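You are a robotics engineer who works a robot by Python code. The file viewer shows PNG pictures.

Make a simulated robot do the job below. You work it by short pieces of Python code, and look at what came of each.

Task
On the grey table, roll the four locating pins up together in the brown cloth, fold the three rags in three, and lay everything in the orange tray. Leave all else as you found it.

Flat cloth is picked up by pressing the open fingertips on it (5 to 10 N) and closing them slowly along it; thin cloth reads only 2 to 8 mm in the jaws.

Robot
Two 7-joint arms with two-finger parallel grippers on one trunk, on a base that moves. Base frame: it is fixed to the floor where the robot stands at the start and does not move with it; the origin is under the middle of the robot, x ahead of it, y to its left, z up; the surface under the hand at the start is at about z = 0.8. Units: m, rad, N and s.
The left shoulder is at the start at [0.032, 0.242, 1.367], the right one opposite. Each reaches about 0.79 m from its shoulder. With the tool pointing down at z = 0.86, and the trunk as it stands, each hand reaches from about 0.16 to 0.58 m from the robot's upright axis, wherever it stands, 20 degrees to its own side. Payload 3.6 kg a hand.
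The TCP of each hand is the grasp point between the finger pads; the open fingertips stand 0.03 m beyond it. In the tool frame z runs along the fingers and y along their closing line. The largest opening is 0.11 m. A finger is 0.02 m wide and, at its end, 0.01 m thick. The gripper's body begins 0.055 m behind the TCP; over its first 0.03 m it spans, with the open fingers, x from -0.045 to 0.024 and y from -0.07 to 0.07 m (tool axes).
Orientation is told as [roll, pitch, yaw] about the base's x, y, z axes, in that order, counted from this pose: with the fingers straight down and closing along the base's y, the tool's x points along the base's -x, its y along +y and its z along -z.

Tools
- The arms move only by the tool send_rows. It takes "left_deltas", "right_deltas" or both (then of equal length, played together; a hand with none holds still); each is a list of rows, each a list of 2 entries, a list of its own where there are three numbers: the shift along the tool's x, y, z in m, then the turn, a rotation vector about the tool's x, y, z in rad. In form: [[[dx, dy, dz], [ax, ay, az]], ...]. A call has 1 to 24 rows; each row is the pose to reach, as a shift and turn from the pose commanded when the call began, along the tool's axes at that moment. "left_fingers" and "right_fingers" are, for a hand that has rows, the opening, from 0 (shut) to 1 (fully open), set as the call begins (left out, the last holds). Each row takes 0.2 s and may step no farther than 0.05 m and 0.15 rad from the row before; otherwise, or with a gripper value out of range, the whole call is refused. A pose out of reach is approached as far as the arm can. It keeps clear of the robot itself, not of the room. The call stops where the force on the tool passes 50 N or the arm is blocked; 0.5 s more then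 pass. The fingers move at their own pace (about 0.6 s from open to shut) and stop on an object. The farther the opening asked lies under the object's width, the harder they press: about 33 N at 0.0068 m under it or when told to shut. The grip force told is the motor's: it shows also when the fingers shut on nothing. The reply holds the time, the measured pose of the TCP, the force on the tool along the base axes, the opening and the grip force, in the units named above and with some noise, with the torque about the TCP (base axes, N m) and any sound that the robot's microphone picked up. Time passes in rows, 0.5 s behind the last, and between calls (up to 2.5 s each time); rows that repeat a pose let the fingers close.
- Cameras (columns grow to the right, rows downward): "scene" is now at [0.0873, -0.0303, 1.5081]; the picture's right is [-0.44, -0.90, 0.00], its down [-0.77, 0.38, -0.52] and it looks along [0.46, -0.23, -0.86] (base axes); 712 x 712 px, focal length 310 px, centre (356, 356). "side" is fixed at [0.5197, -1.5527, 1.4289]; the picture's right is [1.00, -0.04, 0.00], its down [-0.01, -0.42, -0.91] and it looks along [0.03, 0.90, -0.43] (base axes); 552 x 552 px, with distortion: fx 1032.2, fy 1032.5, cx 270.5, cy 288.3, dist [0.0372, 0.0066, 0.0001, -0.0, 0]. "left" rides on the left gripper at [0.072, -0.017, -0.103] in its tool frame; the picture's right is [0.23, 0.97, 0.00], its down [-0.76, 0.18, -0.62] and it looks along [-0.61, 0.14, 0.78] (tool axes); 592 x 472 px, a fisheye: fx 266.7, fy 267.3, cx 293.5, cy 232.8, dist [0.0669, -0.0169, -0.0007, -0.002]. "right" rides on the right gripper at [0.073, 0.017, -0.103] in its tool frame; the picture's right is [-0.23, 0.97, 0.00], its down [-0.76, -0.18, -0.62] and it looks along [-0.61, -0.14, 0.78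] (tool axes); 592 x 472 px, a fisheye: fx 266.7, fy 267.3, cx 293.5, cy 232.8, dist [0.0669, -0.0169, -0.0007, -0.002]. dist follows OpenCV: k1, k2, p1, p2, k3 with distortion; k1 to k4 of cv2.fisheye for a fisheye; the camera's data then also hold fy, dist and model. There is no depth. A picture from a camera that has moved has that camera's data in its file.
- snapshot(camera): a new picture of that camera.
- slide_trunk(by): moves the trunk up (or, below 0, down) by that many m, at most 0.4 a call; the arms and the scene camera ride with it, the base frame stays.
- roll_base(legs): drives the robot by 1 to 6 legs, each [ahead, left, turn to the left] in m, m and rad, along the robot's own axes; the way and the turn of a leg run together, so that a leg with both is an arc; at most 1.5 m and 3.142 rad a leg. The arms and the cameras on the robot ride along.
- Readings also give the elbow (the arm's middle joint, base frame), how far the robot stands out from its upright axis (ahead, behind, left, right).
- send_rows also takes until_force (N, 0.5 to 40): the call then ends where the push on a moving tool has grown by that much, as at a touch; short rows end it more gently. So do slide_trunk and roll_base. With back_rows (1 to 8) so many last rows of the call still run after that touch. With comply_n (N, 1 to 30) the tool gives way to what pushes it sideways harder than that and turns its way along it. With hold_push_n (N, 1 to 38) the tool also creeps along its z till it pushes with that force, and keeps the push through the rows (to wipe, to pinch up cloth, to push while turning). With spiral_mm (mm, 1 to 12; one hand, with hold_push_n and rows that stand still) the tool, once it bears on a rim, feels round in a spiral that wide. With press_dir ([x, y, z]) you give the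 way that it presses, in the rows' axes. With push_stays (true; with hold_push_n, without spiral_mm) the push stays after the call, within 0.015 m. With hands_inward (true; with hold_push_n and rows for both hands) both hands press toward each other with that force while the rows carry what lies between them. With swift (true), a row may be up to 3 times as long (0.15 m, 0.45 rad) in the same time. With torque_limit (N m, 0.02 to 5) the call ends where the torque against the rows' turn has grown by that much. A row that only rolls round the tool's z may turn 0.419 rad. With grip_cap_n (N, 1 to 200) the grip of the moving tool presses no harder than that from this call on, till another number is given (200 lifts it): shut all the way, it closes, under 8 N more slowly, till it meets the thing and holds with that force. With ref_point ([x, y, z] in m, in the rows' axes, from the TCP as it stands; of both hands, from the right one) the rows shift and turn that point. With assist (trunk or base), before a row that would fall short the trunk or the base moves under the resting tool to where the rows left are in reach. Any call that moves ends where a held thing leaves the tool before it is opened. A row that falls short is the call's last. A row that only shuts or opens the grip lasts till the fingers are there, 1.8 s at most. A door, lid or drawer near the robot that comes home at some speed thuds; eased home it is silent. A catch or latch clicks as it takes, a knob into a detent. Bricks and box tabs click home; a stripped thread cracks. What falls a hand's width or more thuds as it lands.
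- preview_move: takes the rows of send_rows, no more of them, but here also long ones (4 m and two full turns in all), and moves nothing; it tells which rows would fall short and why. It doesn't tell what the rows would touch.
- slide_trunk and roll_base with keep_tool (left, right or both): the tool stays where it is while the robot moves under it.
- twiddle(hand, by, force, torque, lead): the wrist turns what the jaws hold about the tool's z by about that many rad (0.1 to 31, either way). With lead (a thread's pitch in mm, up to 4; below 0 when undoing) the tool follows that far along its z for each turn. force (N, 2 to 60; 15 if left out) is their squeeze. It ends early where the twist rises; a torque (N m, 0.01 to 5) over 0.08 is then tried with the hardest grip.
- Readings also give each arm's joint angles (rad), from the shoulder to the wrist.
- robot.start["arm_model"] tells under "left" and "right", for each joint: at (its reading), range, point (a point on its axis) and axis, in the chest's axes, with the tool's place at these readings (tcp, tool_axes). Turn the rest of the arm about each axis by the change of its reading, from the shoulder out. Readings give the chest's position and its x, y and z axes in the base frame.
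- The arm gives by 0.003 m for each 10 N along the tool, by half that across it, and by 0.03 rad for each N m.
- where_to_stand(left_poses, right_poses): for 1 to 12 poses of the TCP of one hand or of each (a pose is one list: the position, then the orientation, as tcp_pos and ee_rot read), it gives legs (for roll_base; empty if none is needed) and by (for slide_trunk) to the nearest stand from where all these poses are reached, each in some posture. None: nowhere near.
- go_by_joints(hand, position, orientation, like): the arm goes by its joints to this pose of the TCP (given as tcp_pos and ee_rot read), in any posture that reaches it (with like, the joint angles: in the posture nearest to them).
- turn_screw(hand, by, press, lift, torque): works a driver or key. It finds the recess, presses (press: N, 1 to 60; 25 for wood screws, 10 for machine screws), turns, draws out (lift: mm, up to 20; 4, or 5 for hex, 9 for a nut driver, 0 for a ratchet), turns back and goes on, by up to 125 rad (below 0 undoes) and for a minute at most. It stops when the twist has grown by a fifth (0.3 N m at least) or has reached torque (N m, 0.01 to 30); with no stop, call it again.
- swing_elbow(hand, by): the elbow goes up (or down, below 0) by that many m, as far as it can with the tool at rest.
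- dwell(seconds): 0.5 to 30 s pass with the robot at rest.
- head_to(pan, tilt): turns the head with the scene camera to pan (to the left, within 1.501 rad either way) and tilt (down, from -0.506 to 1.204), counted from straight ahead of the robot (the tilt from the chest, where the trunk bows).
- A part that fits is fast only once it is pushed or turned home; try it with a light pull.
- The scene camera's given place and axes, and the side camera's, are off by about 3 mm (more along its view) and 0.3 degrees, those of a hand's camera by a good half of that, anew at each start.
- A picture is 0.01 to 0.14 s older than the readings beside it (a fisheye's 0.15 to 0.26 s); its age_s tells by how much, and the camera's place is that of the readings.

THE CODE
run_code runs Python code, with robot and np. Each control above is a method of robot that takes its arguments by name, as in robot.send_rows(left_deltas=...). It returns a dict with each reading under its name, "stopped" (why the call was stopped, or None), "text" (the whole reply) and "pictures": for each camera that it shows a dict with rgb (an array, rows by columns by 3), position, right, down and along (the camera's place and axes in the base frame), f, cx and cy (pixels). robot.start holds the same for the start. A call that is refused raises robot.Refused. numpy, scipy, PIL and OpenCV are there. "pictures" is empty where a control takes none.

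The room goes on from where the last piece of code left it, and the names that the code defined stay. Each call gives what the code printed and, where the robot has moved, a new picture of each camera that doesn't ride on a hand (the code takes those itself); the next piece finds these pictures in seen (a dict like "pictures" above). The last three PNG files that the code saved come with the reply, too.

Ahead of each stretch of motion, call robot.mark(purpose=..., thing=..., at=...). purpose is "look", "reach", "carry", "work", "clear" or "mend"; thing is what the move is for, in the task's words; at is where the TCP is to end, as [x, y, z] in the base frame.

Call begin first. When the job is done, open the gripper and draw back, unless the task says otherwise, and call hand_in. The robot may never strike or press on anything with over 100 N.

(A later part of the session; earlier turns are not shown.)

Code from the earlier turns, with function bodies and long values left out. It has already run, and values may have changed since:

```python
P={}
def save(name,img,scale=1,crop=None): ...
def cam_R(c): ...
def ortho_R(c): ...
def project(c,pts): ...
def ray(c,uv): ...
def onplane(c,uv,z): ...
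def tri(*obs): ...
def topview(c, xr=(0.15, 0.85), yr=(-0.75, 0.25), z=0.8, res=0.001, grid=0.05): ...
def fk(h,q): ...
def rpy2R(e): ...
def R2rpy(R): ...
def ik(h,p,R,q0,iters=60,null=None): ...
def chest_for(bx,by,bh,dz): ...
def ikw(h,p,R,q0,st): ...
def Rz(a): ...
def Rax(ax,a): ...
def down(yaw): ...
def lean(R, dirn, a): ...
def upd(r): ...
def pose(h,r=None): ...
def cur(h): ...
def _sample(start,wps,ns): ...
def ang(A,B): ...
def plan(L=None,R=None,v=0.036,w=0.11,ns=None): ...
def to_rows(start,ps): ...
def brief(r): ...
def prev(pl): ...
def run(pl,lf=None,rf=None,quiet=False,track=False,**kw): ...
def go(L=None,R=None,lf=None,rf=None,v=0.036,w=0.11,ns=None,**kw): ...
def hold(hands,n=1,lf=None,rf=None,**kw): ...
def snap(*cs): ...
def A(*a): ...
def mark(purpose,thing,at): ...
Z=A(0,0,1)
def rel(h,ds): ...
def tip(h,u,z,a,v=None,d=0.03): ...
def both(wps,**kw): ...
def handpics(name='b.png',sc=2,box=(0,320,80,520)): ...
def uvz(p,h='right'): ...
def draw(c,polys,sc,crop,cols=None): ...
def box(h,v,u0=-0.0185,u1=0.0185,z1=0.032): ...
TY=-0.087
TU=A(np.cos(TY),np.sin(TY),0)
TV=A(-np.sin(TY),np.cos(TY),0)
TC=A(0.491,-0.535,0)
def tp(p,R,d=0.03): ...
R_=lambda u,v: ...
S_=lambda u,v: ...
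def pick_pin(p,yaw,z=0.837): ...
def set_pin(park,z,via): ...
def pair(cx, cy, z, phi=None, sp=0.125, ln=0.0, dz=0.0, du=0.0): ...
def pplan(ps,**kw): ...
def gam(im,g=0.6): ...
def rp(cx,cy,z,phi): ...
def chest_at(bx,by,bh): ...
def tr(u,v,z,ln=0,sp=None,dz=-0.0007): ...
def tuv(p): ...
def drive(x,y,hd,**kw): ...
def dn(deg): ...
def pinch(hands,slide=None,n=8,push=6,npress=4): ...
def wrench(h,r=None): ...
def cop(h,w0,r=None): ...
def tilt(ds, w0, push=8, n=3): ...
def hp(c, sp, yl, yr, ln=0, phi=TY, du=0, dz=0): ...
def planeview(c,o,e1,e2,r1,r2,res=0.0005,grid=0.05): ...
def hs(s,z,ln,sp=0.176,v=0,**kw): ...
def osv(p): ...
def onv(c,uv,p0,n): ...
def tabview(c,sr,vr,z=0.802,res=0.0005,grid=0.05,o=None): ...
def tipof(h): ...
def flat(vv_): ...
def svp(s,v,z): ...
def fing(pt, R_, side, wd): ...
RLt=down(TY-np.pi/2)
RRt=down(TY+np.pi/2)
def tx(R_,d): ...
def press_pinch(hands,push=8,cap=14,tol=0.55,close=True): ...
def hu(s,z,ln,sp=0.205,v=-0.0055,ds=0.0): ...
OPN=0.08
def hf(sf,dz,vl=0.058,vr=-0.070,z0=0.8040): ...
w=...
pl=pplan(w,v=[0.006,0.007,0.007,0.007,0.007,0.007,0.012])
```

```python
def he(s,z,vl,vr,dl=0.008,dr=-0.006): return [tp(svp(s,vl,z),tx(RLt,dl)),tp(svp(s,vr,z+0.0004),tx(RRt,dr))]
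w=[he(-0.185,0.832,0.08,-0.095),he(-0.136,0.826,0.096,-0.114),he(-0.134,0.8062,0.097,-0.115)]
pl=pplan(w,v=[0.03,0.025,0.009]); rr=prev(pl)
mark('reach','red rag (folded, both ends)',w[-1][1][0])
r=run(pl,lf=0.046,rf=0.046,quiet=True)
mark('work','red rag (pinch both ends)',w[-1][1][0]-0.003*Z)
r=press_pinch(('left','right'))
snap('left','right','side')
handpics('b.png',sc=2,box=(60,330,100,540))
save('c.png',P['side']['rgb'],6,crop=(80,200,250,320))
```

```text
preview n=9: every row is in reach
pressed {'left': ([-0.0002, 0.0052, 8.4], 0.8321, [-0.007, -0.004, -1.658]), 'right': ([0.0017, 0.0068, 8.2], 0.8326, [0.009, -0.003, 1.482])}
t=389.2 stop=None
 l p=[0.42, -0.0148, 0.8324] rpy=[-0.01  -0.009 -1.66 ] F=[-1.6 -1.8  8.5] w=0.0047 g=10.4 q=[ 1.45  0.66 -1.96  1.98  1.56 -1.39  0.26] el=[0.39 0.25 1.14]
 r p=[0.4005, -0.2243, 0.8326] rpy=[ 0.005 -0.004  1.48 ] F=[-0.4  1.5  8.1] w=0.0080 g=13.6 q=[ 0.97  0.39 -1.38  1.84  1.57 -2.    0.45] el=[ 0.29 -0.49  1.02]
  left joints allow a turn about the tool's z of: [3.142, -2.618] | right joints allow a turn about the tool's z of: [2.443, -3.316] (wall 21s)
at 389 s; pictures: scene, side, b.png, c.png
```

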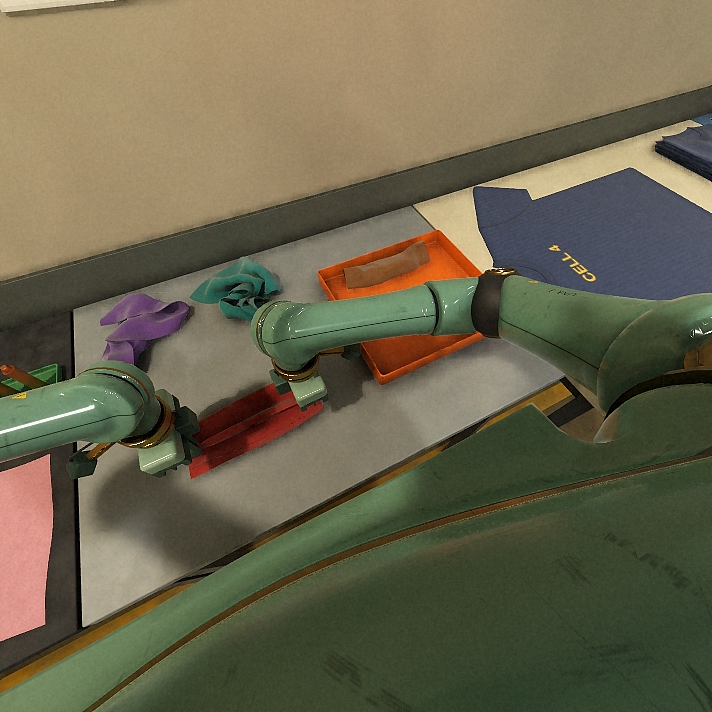

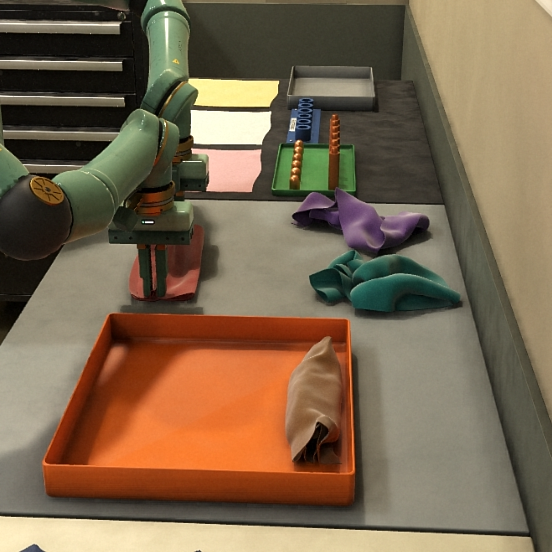

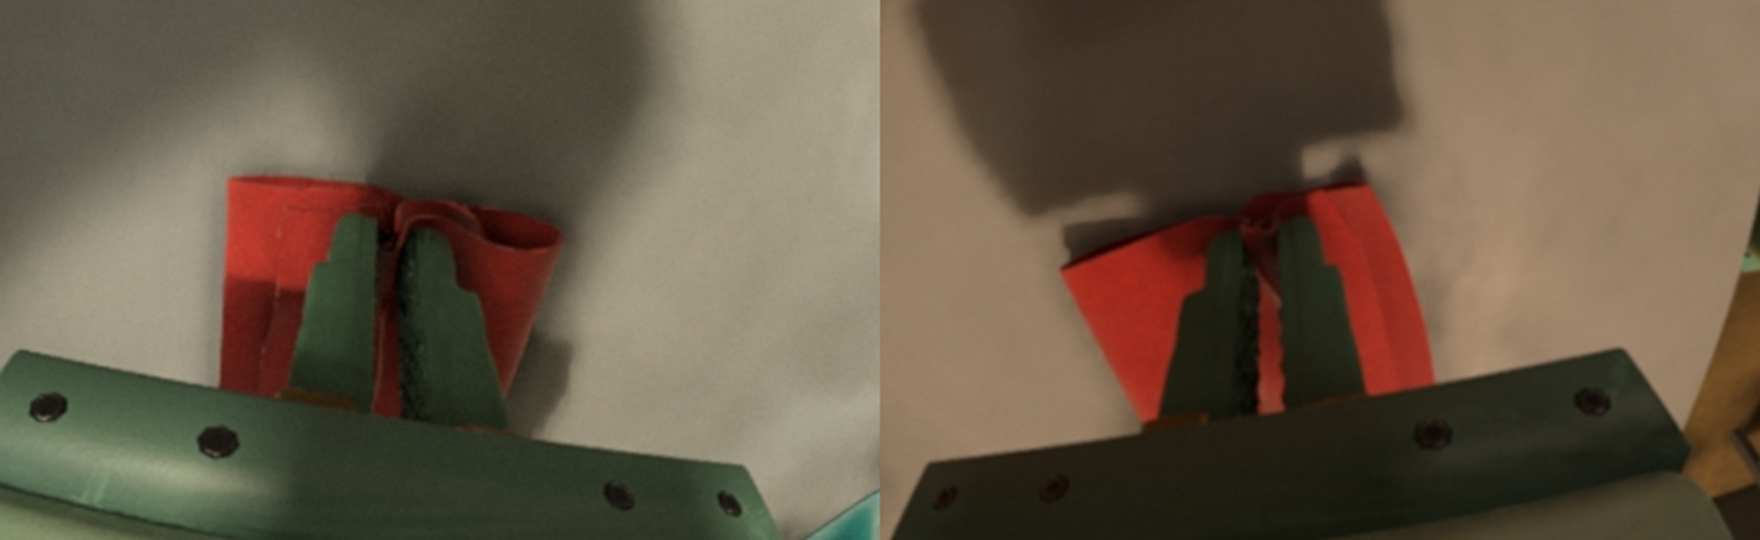

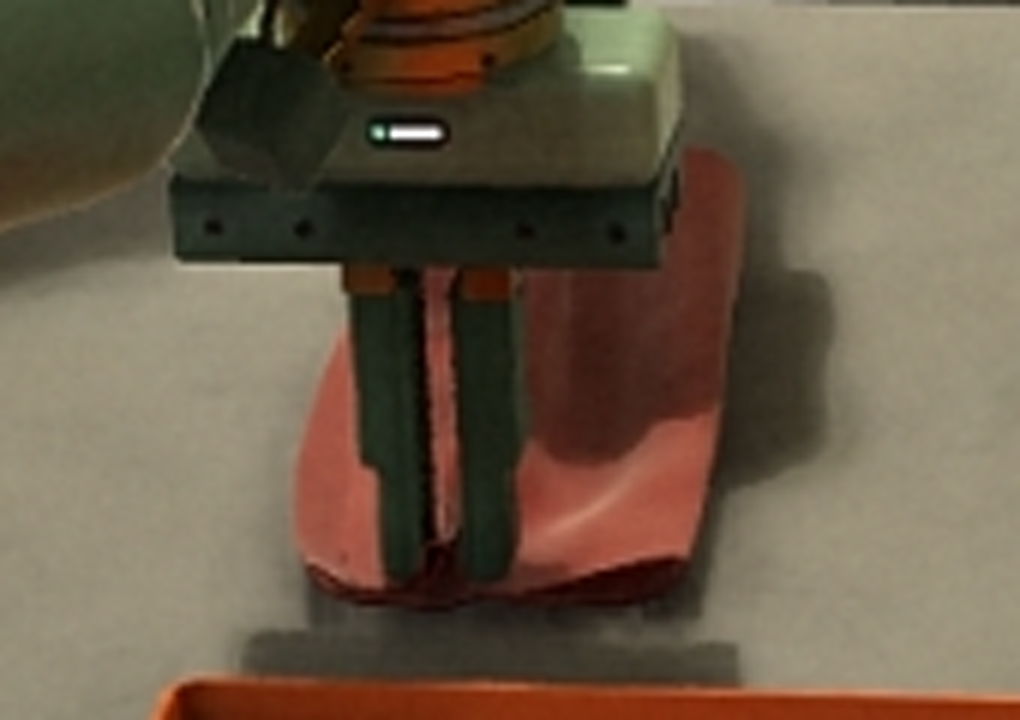

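```python
save('a.png',np.hstack([gam(P['left']['rgb'][135:205,205:390],0.55),gam(P['right']['rgb'][135:205,180:365],0.55)]),5)
save('b.png',gam(P['left']['rgb'][135:205,250:390],0.5),12)
```

```text
at 389 s; pictures: a.png, b.png
```

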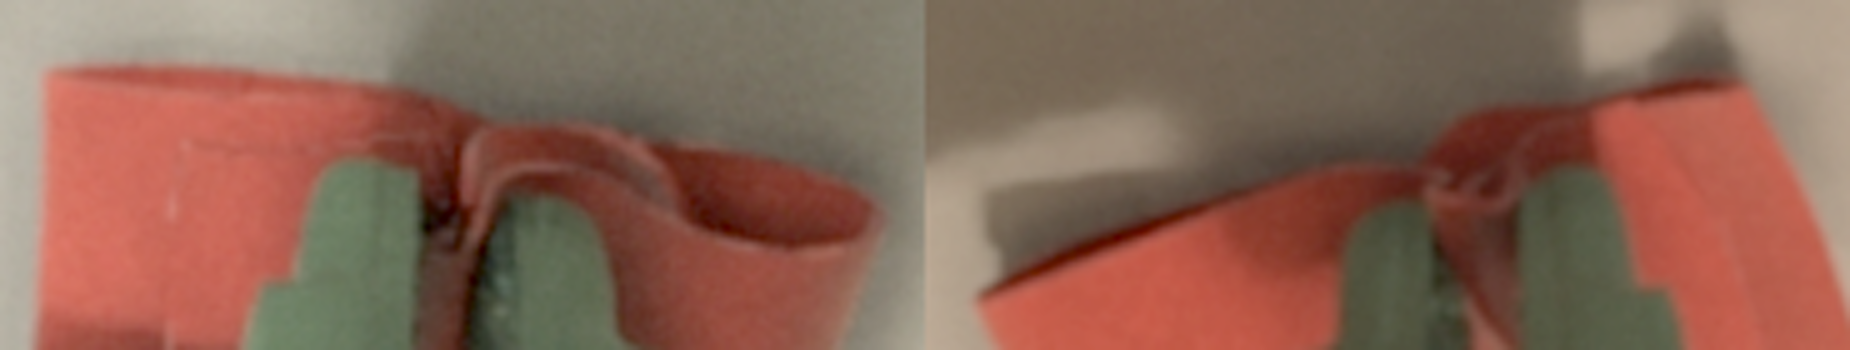

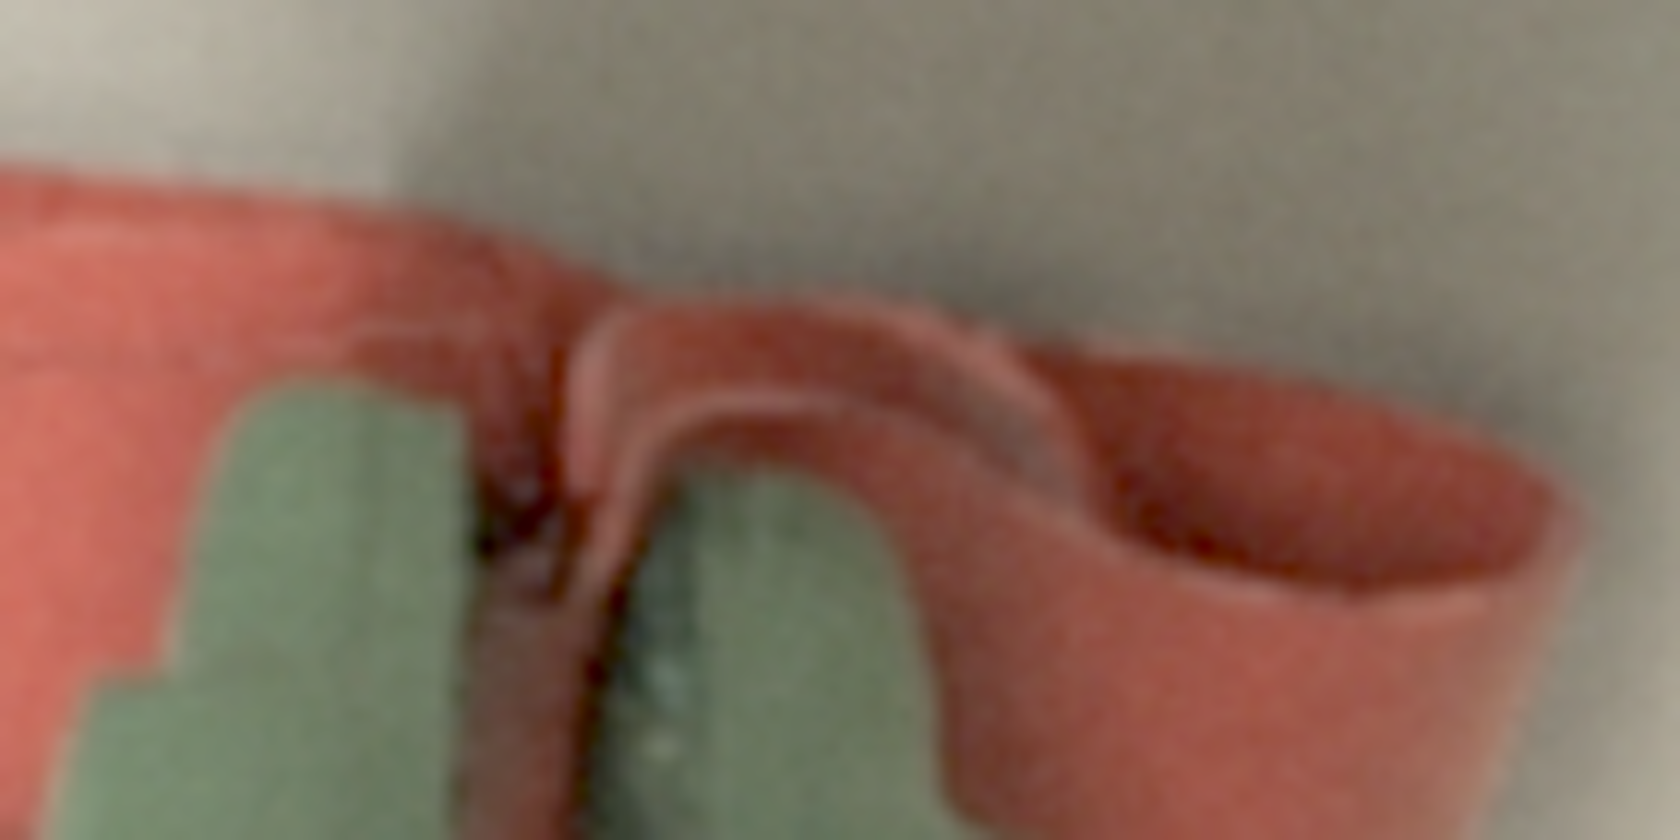

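```python
def hc(c,sp,phi=TY,ln=0): return hp(c,sp,-90,90,ln,phi=phi)
c0=svp(-0.134,-0.009,0)
w=[hc(c0+0.815*Z,0.210),hc(c0+0.85*Z+0.004*TU-0.004*TV,0.206),hc(c0+0.895*Z+0.012*TU-0.02*TV,0.205)]
pl=pplan(w,v=[0.008,0.018,0.025]); rr=prev(pl)
mark('carry','red rag (folded)',w[-1][1][0])
r=run(pl)
snap('left','right','side','scene')
handpics('b.png',sc=2,box=(60,330,100,540))
save('c.png',P['side']['rgb'],6,crop=(80,160,250,320))
save('a.png',gam(P['scene']['rgb'],0.7),5,crop=(140,340,360,500))
```

```text
preview n=6: every row is in reach
t=390.8 stop=None
 l p=[0.4304, -0.0371, 0.9222] rpy=[-0.004  0.009 -1.66 ] F=[ 0.2  0.1 -0.3] w=0.0043 g=14.7 q=[ 1.67  0.63 -1.9   2.07  1.83 -1.53  0.36] el=[0.4  0.23 1.2 ]
 r p=[0.4129, -0.2423, 0.9217] rpy=[0.002 0.007 1.489] F=[-0.2  0.2  0. ] w=0.0036 g=14.9 q=[ 1.21  0.45 -1.38  1.97  1.89 -2.13  0.6 ] el=[ 0.33 -0.52  1.08]
  left joints allow a turn about the tool's z of: [3.491, -2.793] | right joints allow a turn about the tool's z of: [2.443, -3.84] (wall 8s)
at 391 s; pictures: scene, side, b.png, c.png, a.png
```

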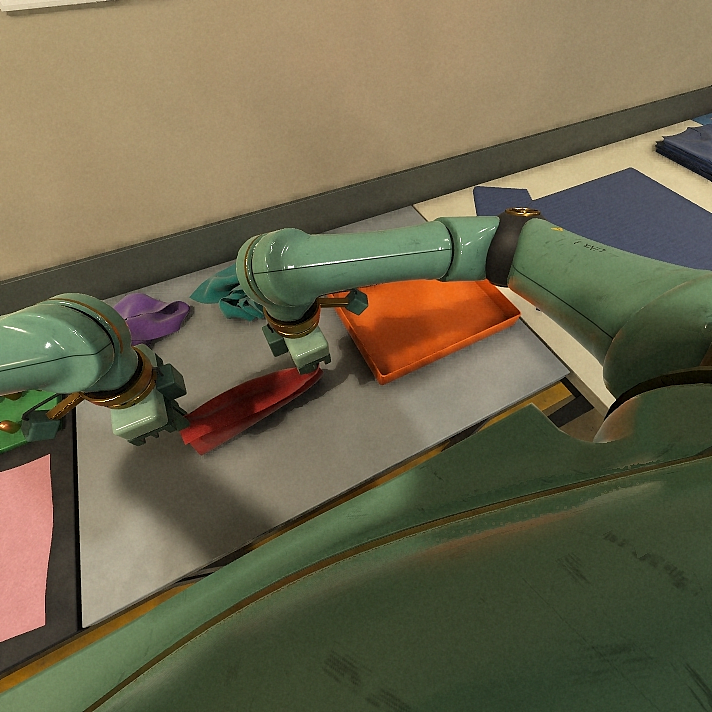

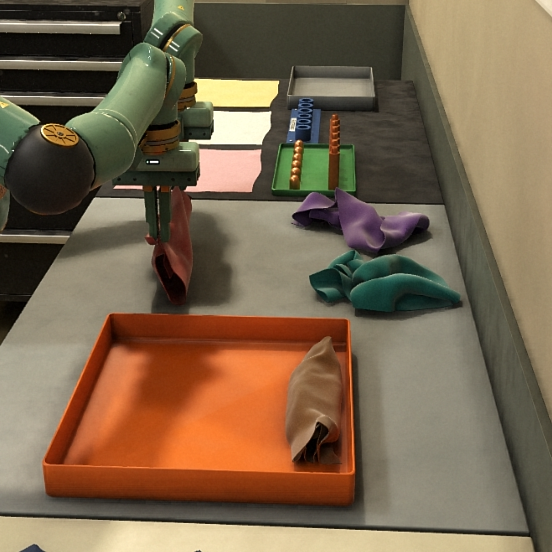

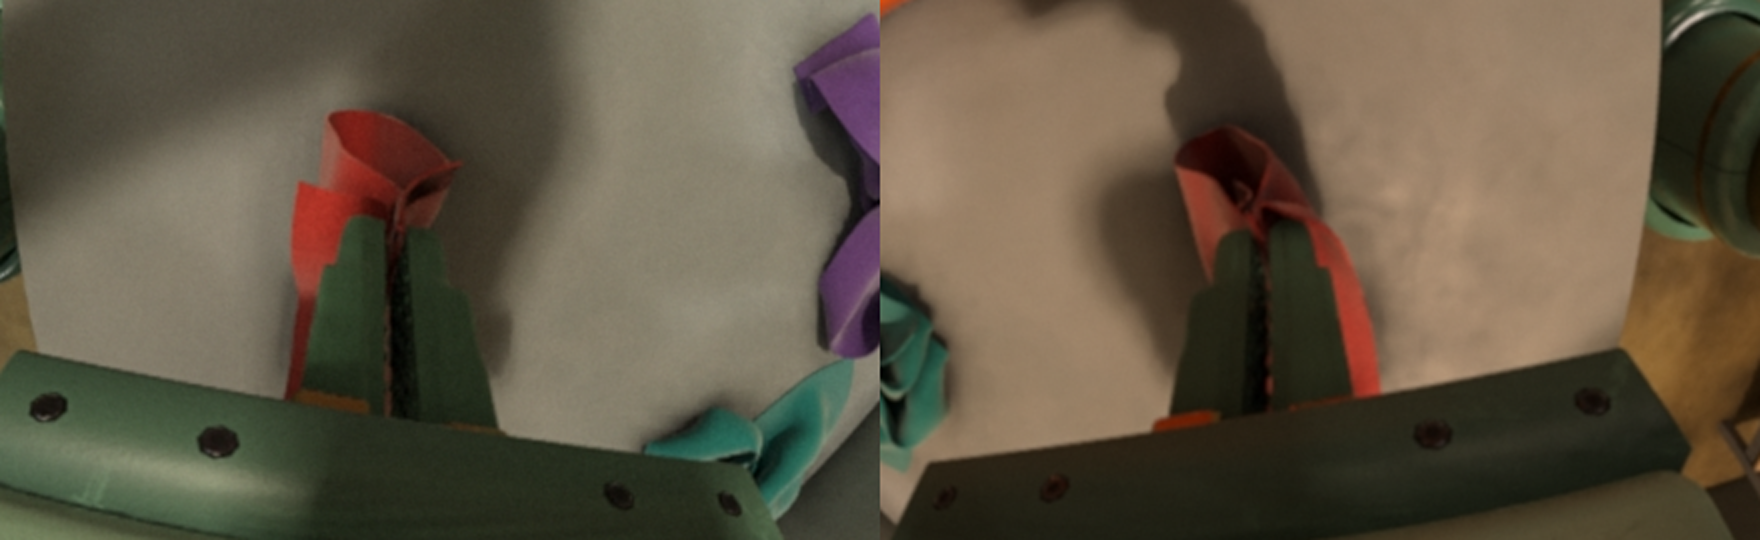

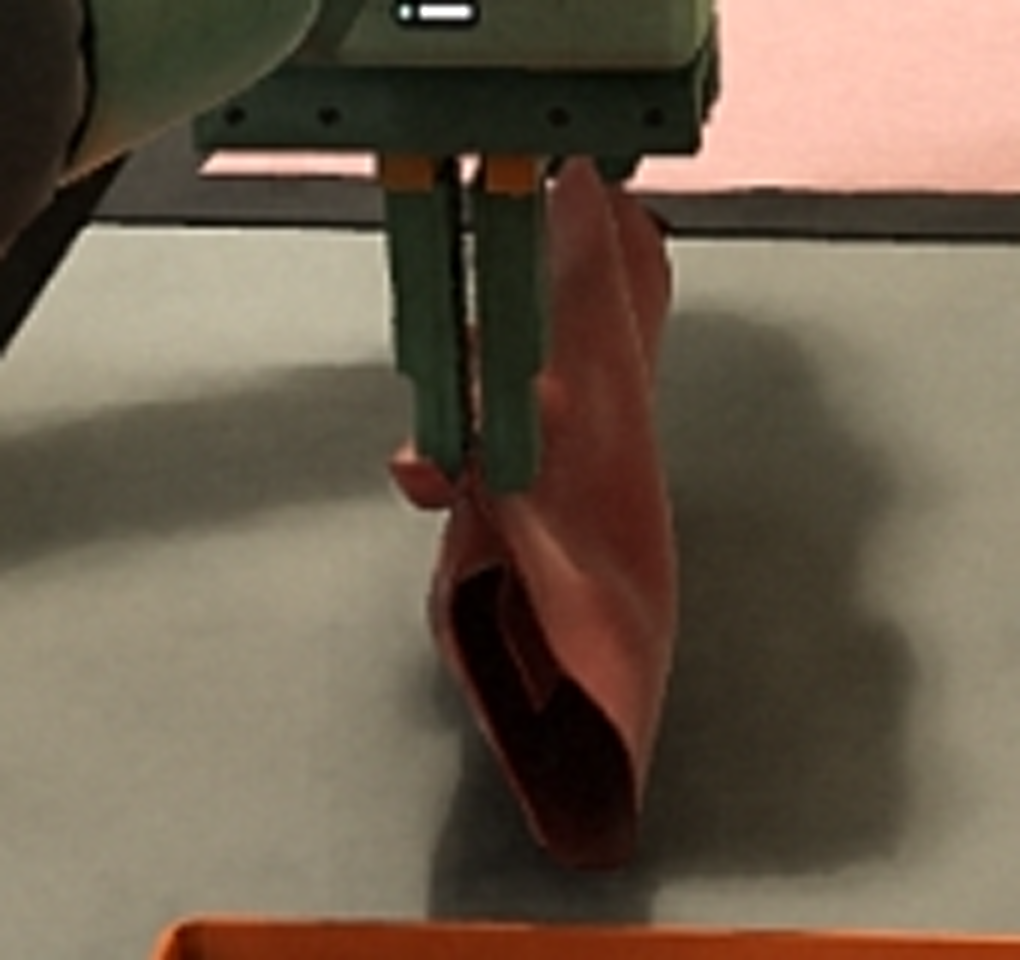

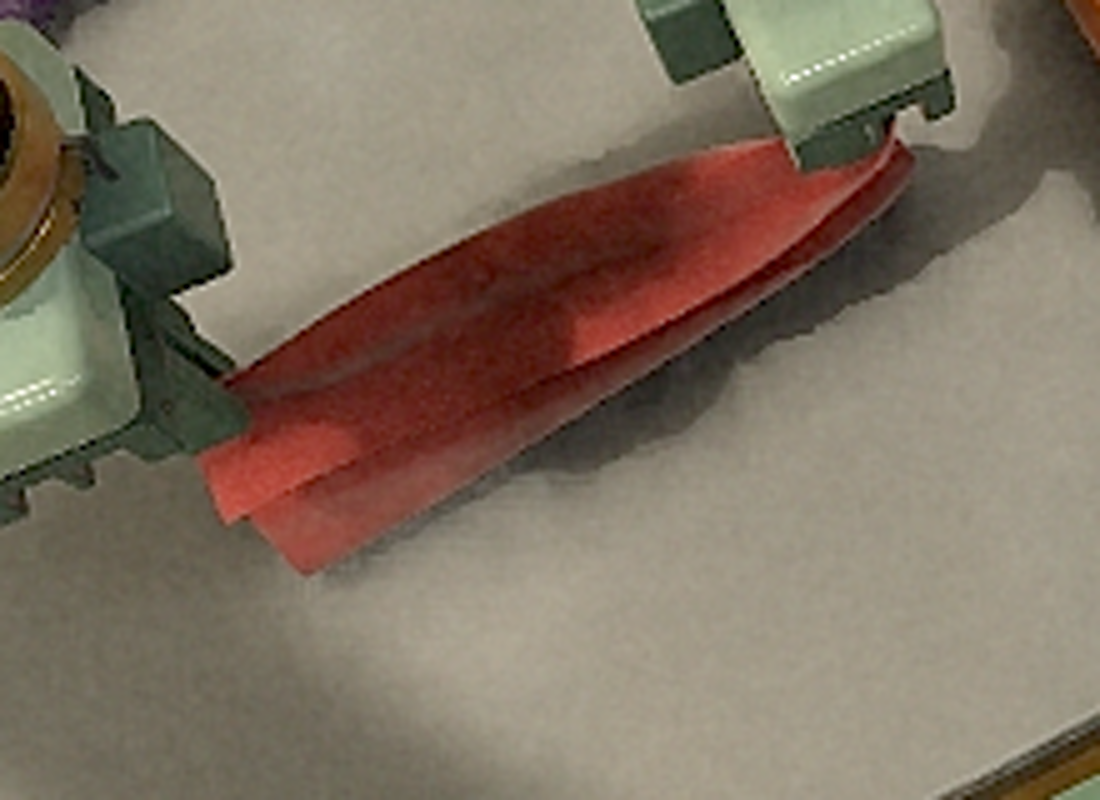

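```python
c1=c0+0.025*TU-0.05*TV+0.945*Z
pl=pplan([hc(c1,0.207)],v=0.02); 
r=run(pl,quiet=True)
snap('side'); save('c.png',P['side']['rgb'],6,crop=(80,130,250,320))
mark('carry','red rag (folded)',A(0.46,-0.55,0.975))
r=drive(0.06,-0.345,-0.24)
snap('left','right','side','scene')
handpics('b.png',sc=2,box=(30,300,100,540))
save('a.png',P['side']['rgb'],5,crop=(80,200,300,420))
```

```text
t=394.6 stop=None
 l p=[0.4723, -0.3367, 0.9746] rpy=[ 0.004 -0.004 -1.801] F=[0.3 0.  0. ] w=0.0043 g=14.9 q=[ 1.79  0.55 -1.85  2.04  2.01 -1.59  0.39] el=[ 0.48 -0.06  1.23]
 r p=[0.4249, -0.5375, 0.9756] rpy=[-0.003  0.     1.335] F=[0.  0.  0.3] w=0.0036 g=14.7 q=[ 1.33  0.55 -1.33  2.04  2.07 -2.17  0.61] el=[ 0.29 -0.79  1.12]
base [0.0597, -0.3443, -0.237]
at 395 s; pictures: scene, side, c.png, b.png, a.png
```

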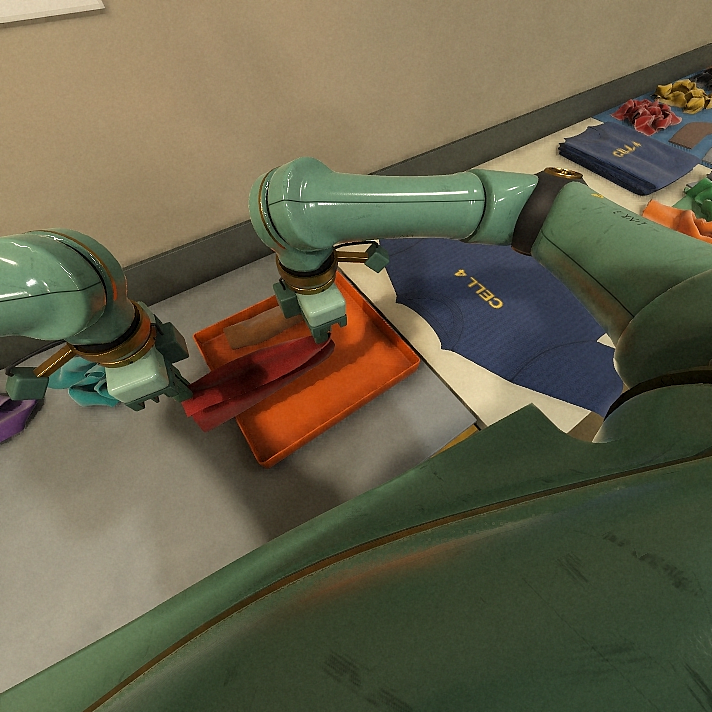

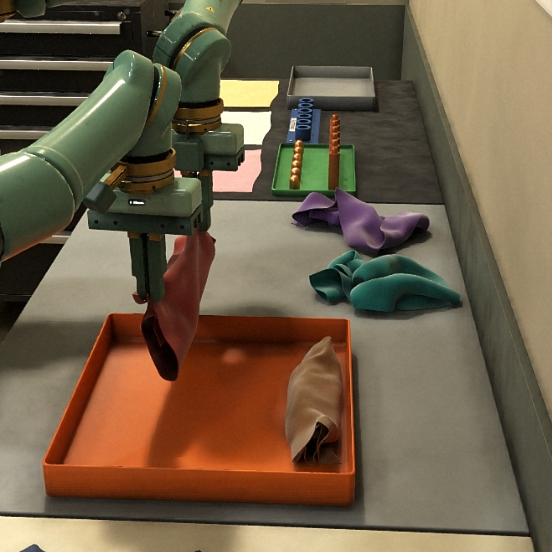

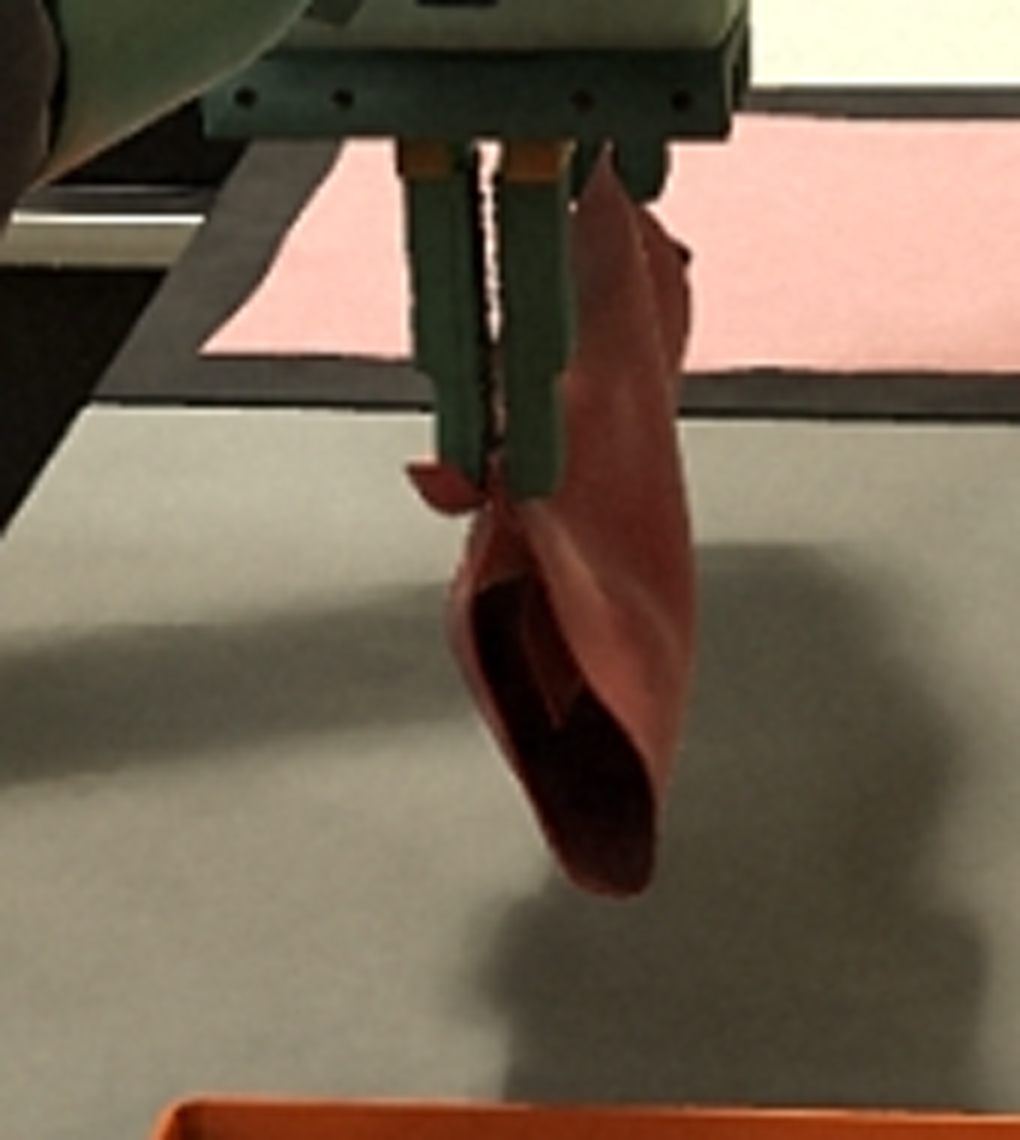

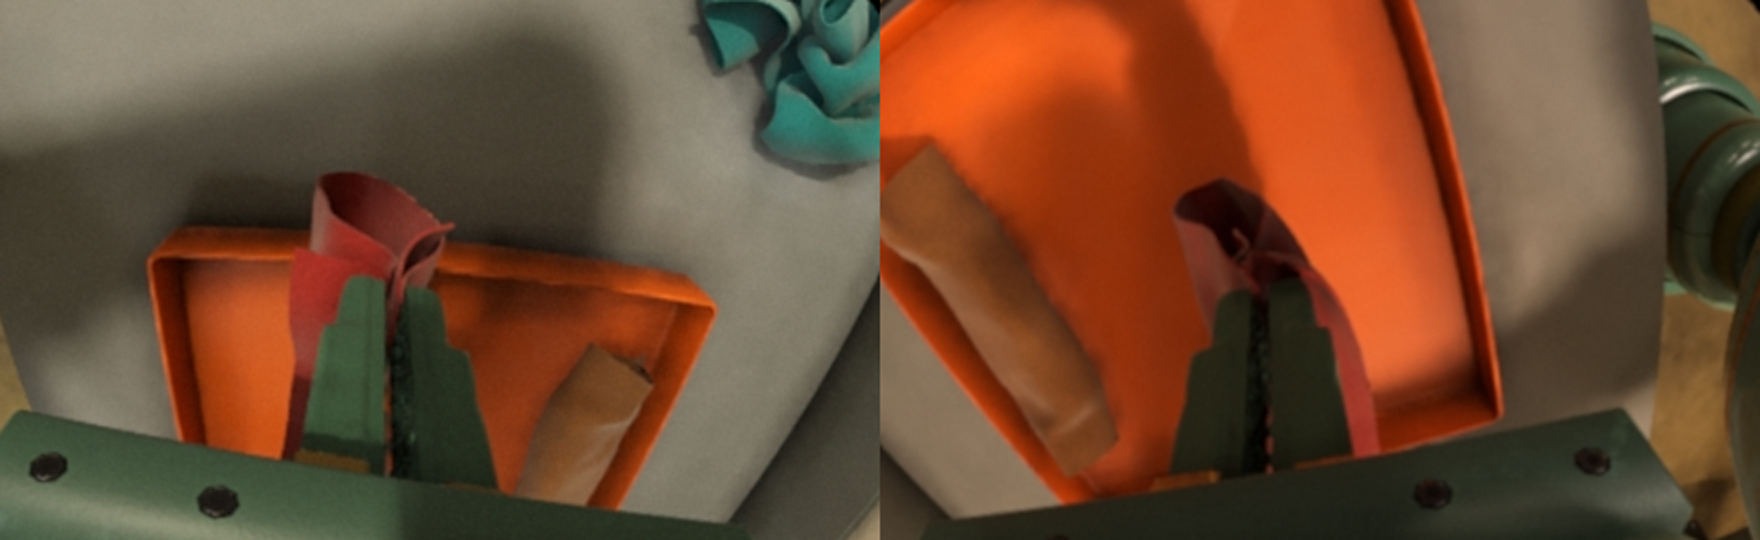

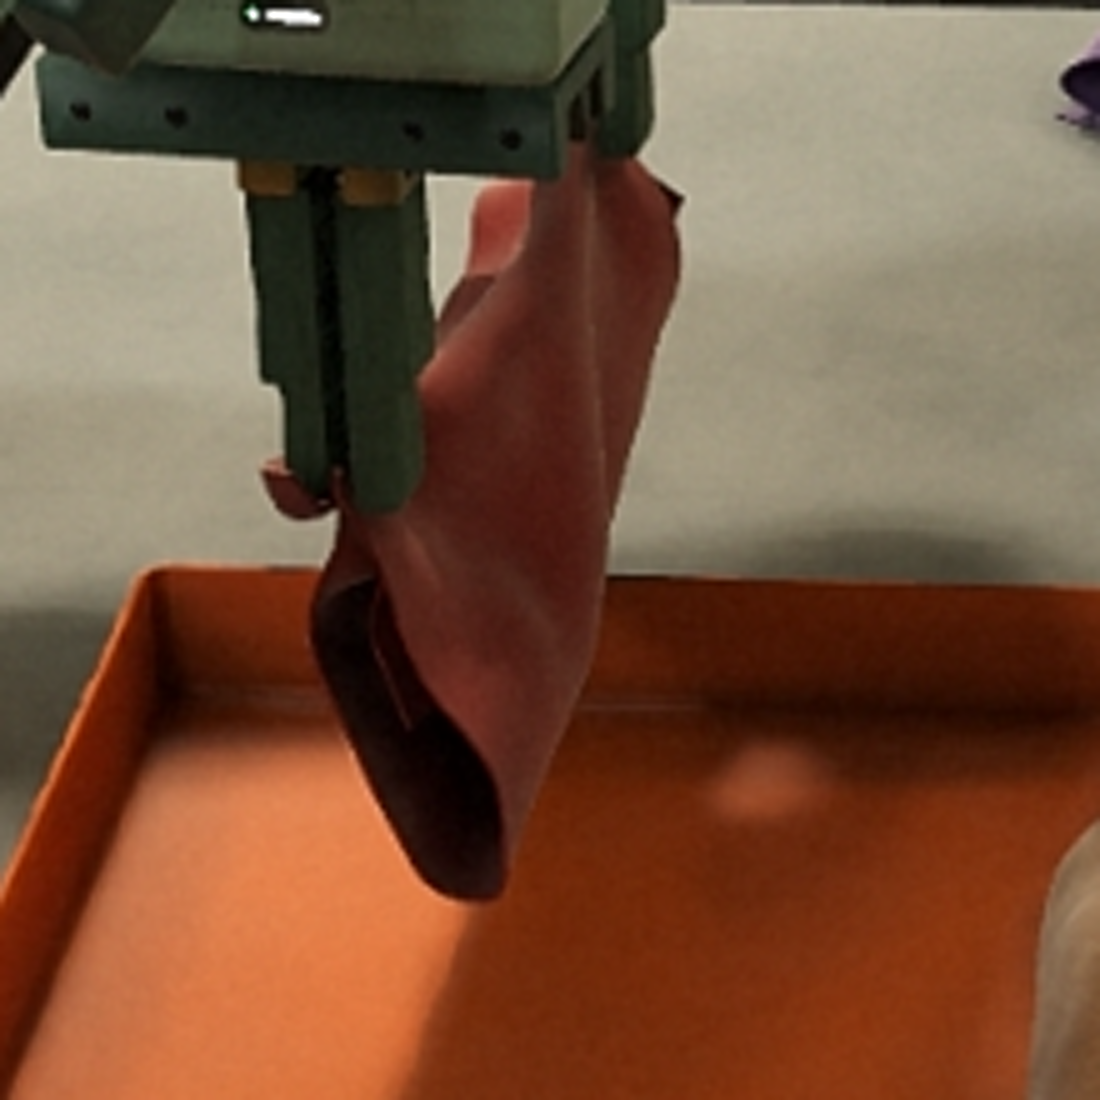

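```python
def tt(u,z,sp=0.208,v=0.0,du=0.0,ln=0): return hp(A(TC[0],TC[1],0)+u*TU+v*TV+z*Z,sp,-90,90,ln,du=du)
w=[hc(A(0.478,-0.50,0.94),0.207,phi=-0.14),tt(0.010,0.915),tt(0.010,0.885),tt(0.010,0.858)]
pl=pplan(w,v=[0.025,0.022,0.015,0.012]); rr=prev(pl)
mark('carry','red rag (folded)',tt(0.014,0.81)[1][0])
r=run(pl)
snap('left','right','side','scene')
handpics('b.png',sc=2,box=(30,300,100,540))
save('a.png',P['side']['rgb'],6,crop=(130,320,330,480))
save('c.png',gam(P['scene']['rgb'],0.7),5,crop=(190,280,410,440))
```

```text
preview n=12: every row is in reach
t=398.6 stop=None
 l p=[0.5105, -0.4339, 0.8878] rpy=[ 0.     0.001 -1.661] F=[0.3 0.1 0. ] w=0.0043 g=14.8 q=[ 1.58  0.21 -1.87  1.53  1.9  -1.48  0.36] el=[ 0.49 -0.16  1.17]
 r p=[0.4912, -0.6406, 0.8868] rpy=[-0.005 -0.005  1.48 ] F=[-0.1  0.3  0.2] w=0.0036 g=14.1 q=[ 1.05  0.6  -1.1   1.66  1.74 -2.05 -0.12] el=[ 0.25 -0.8   1.06]
  left joints allow a turn about the tool's z of: [3.491, -2.967] | right joints allow a turn about the tool's z of: [3.142, -2.967] (wall 15s)
at 399 s; pictures: scene, side, b.png, a.png, c.png
```

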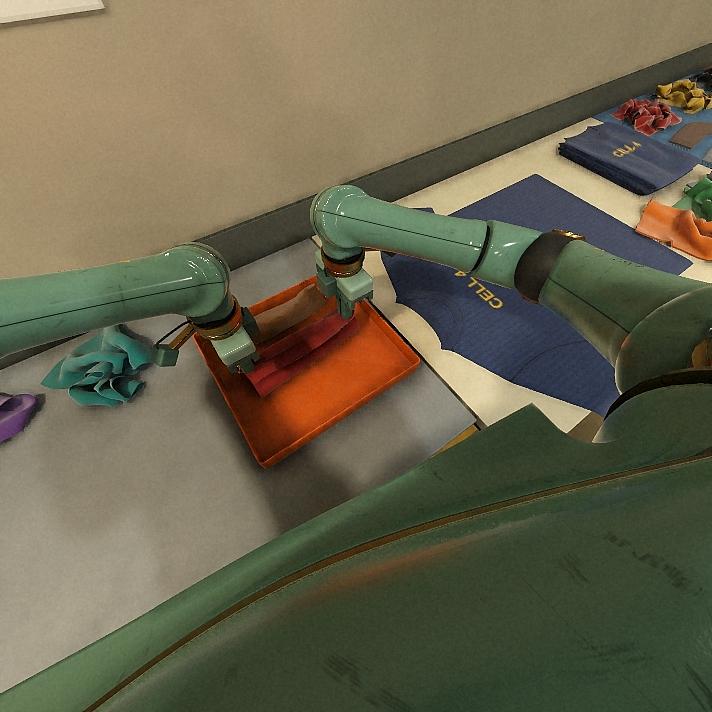

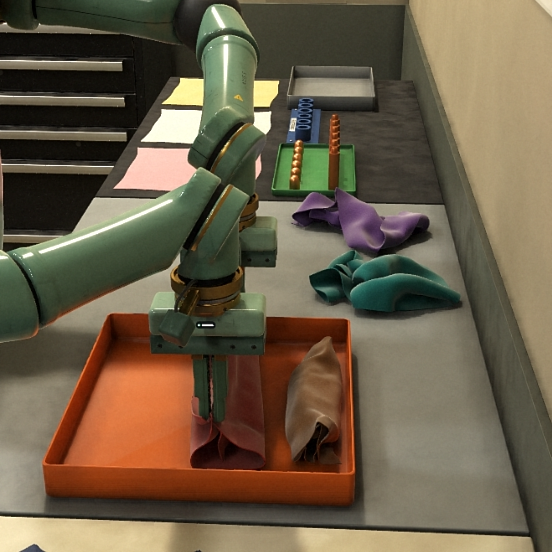

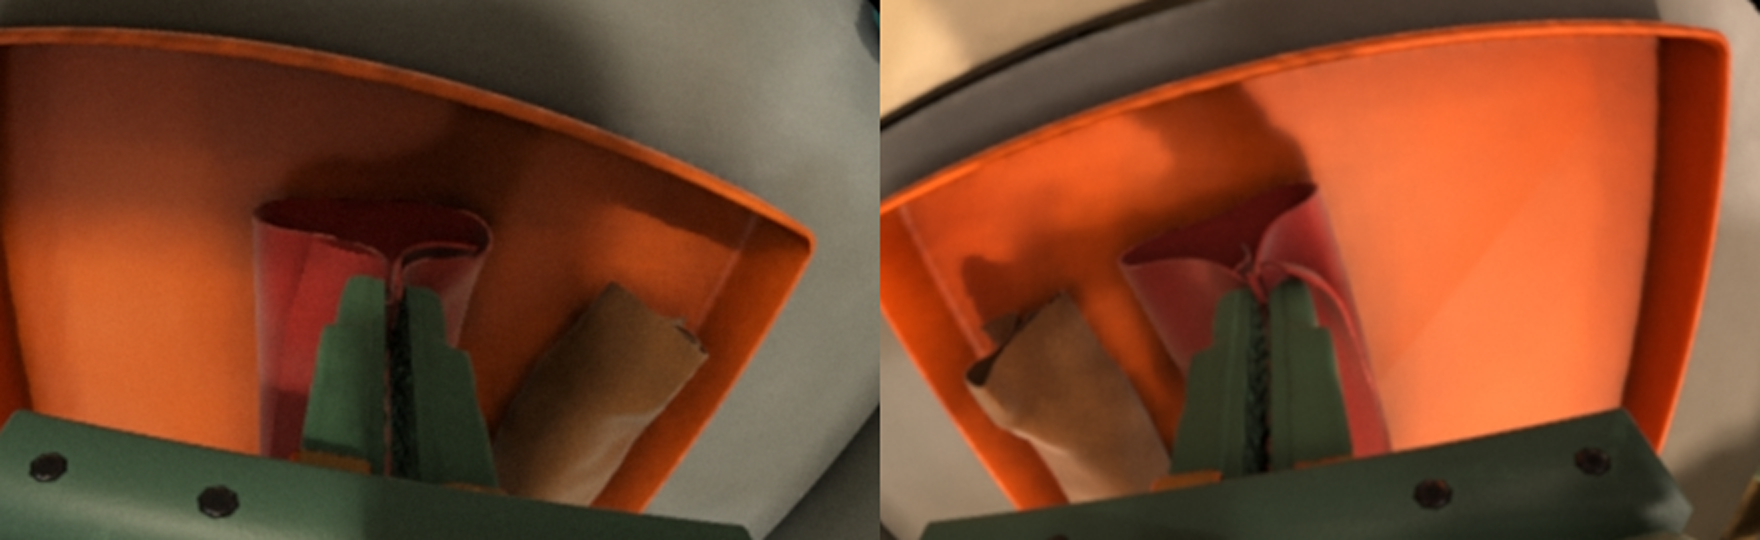

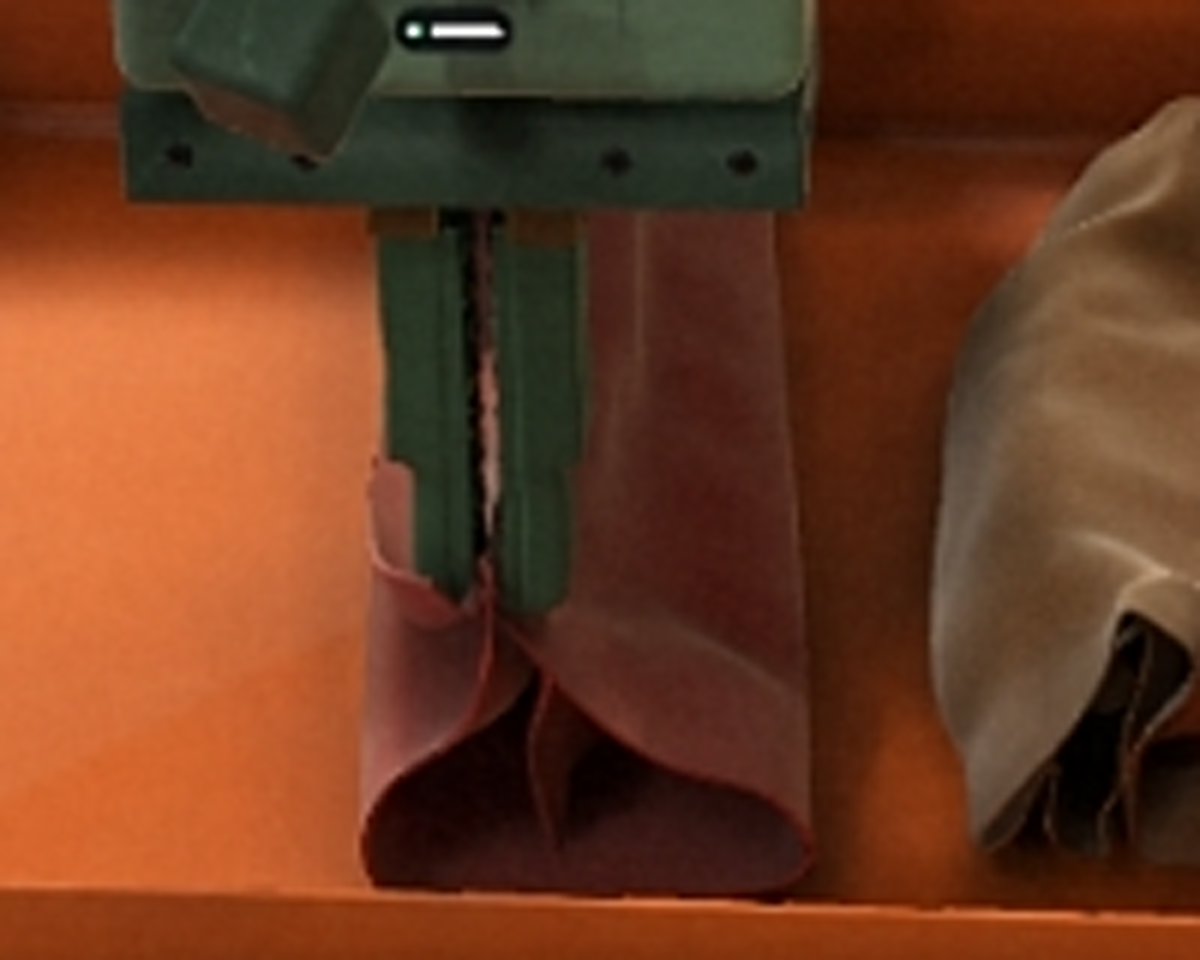

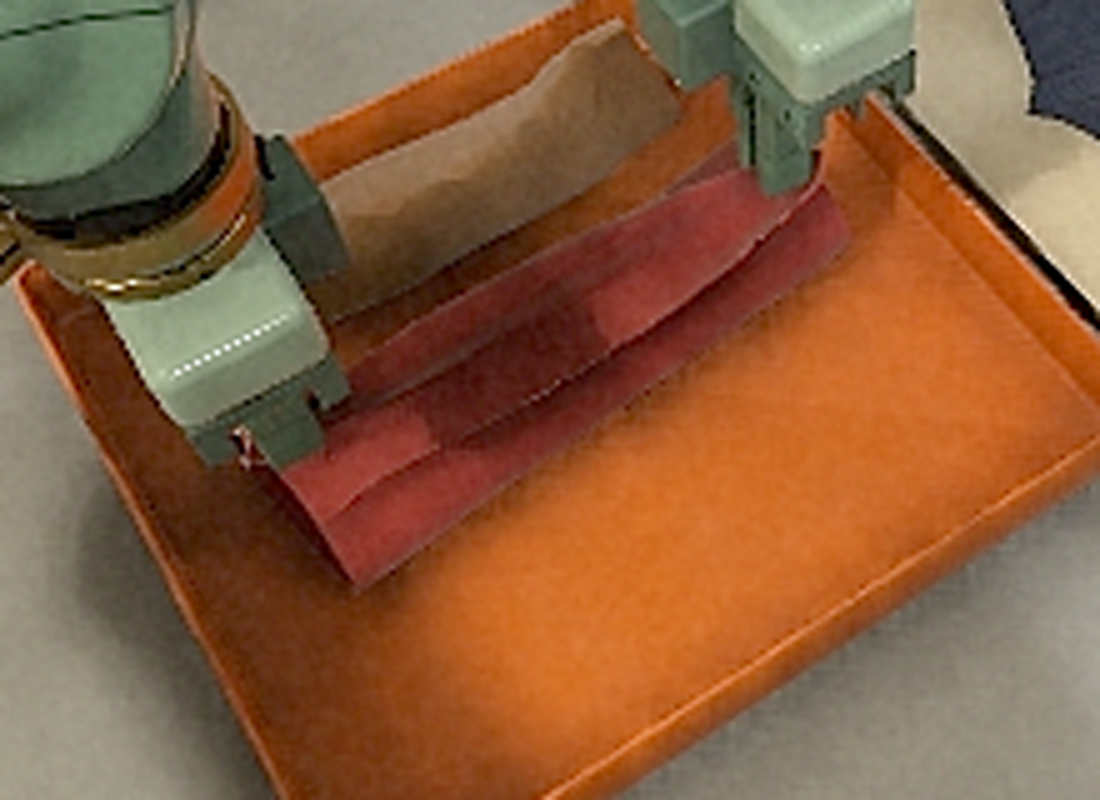

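```python
def tl(ul,ur,z,vl=0.104,vr=-0.104,dl=0.008,dr=-0.006,zr=None):
    c=A(TC[0],TC[1],0); return [tp(c+ul*TU+vl*TV+z*Z,tx(RLt,dl)),tp(c+ur*TU+vr*TV+((z if zr is None else zr)+0.0004)*Z,tx(RRt,dr))]
w=[tl(0.008,0.004,0.847),tl(0.003,-0.010,0.828,0.105,-0.105)]
r=run(pplan(w,v=0.008))
snap('left','right','side','scene')
handpics('b.png',sc=2,box=(30,300,100,540))
save('a.png',P['side']['rgb'],6,crop=(130,320,330,480))
save('c.png',gam(P['scene']['rgb'],0.7),5,crop=(190,280,410,440))
```

```text
t=400.3 stop=None
 l p=[0.5028, -0.4307, 0.8583] rpy=[-0.007  0.005 -1.653] F=[ 0.  -1.3  0. ] w=0.0043 g=14.7 q=[ 1.52  0.2  -1.89  1.52  1.83 -1.45  0.36] el=[ 0.48 -0.16  1.15]
 r p=[0.4721, -0.6395, 0.8588] rpy=[0.011 0.    1.485] F=[0.2 1.6 0. ] w=0.0036 g=14.7 q=[ 0.98  0.62 -1.11  1.69  1.68 -2.   -0.14] el=[ 0.23 -0.8   1.05]
  left joints allow a turn about the tool's z of: [3.316, -2.967] | right joints allow a turn about the tool's z of: [3.142, -2.793] (wall 7s)
at 400 s; pictures: scene, side, b.png, a.png, c.png
```

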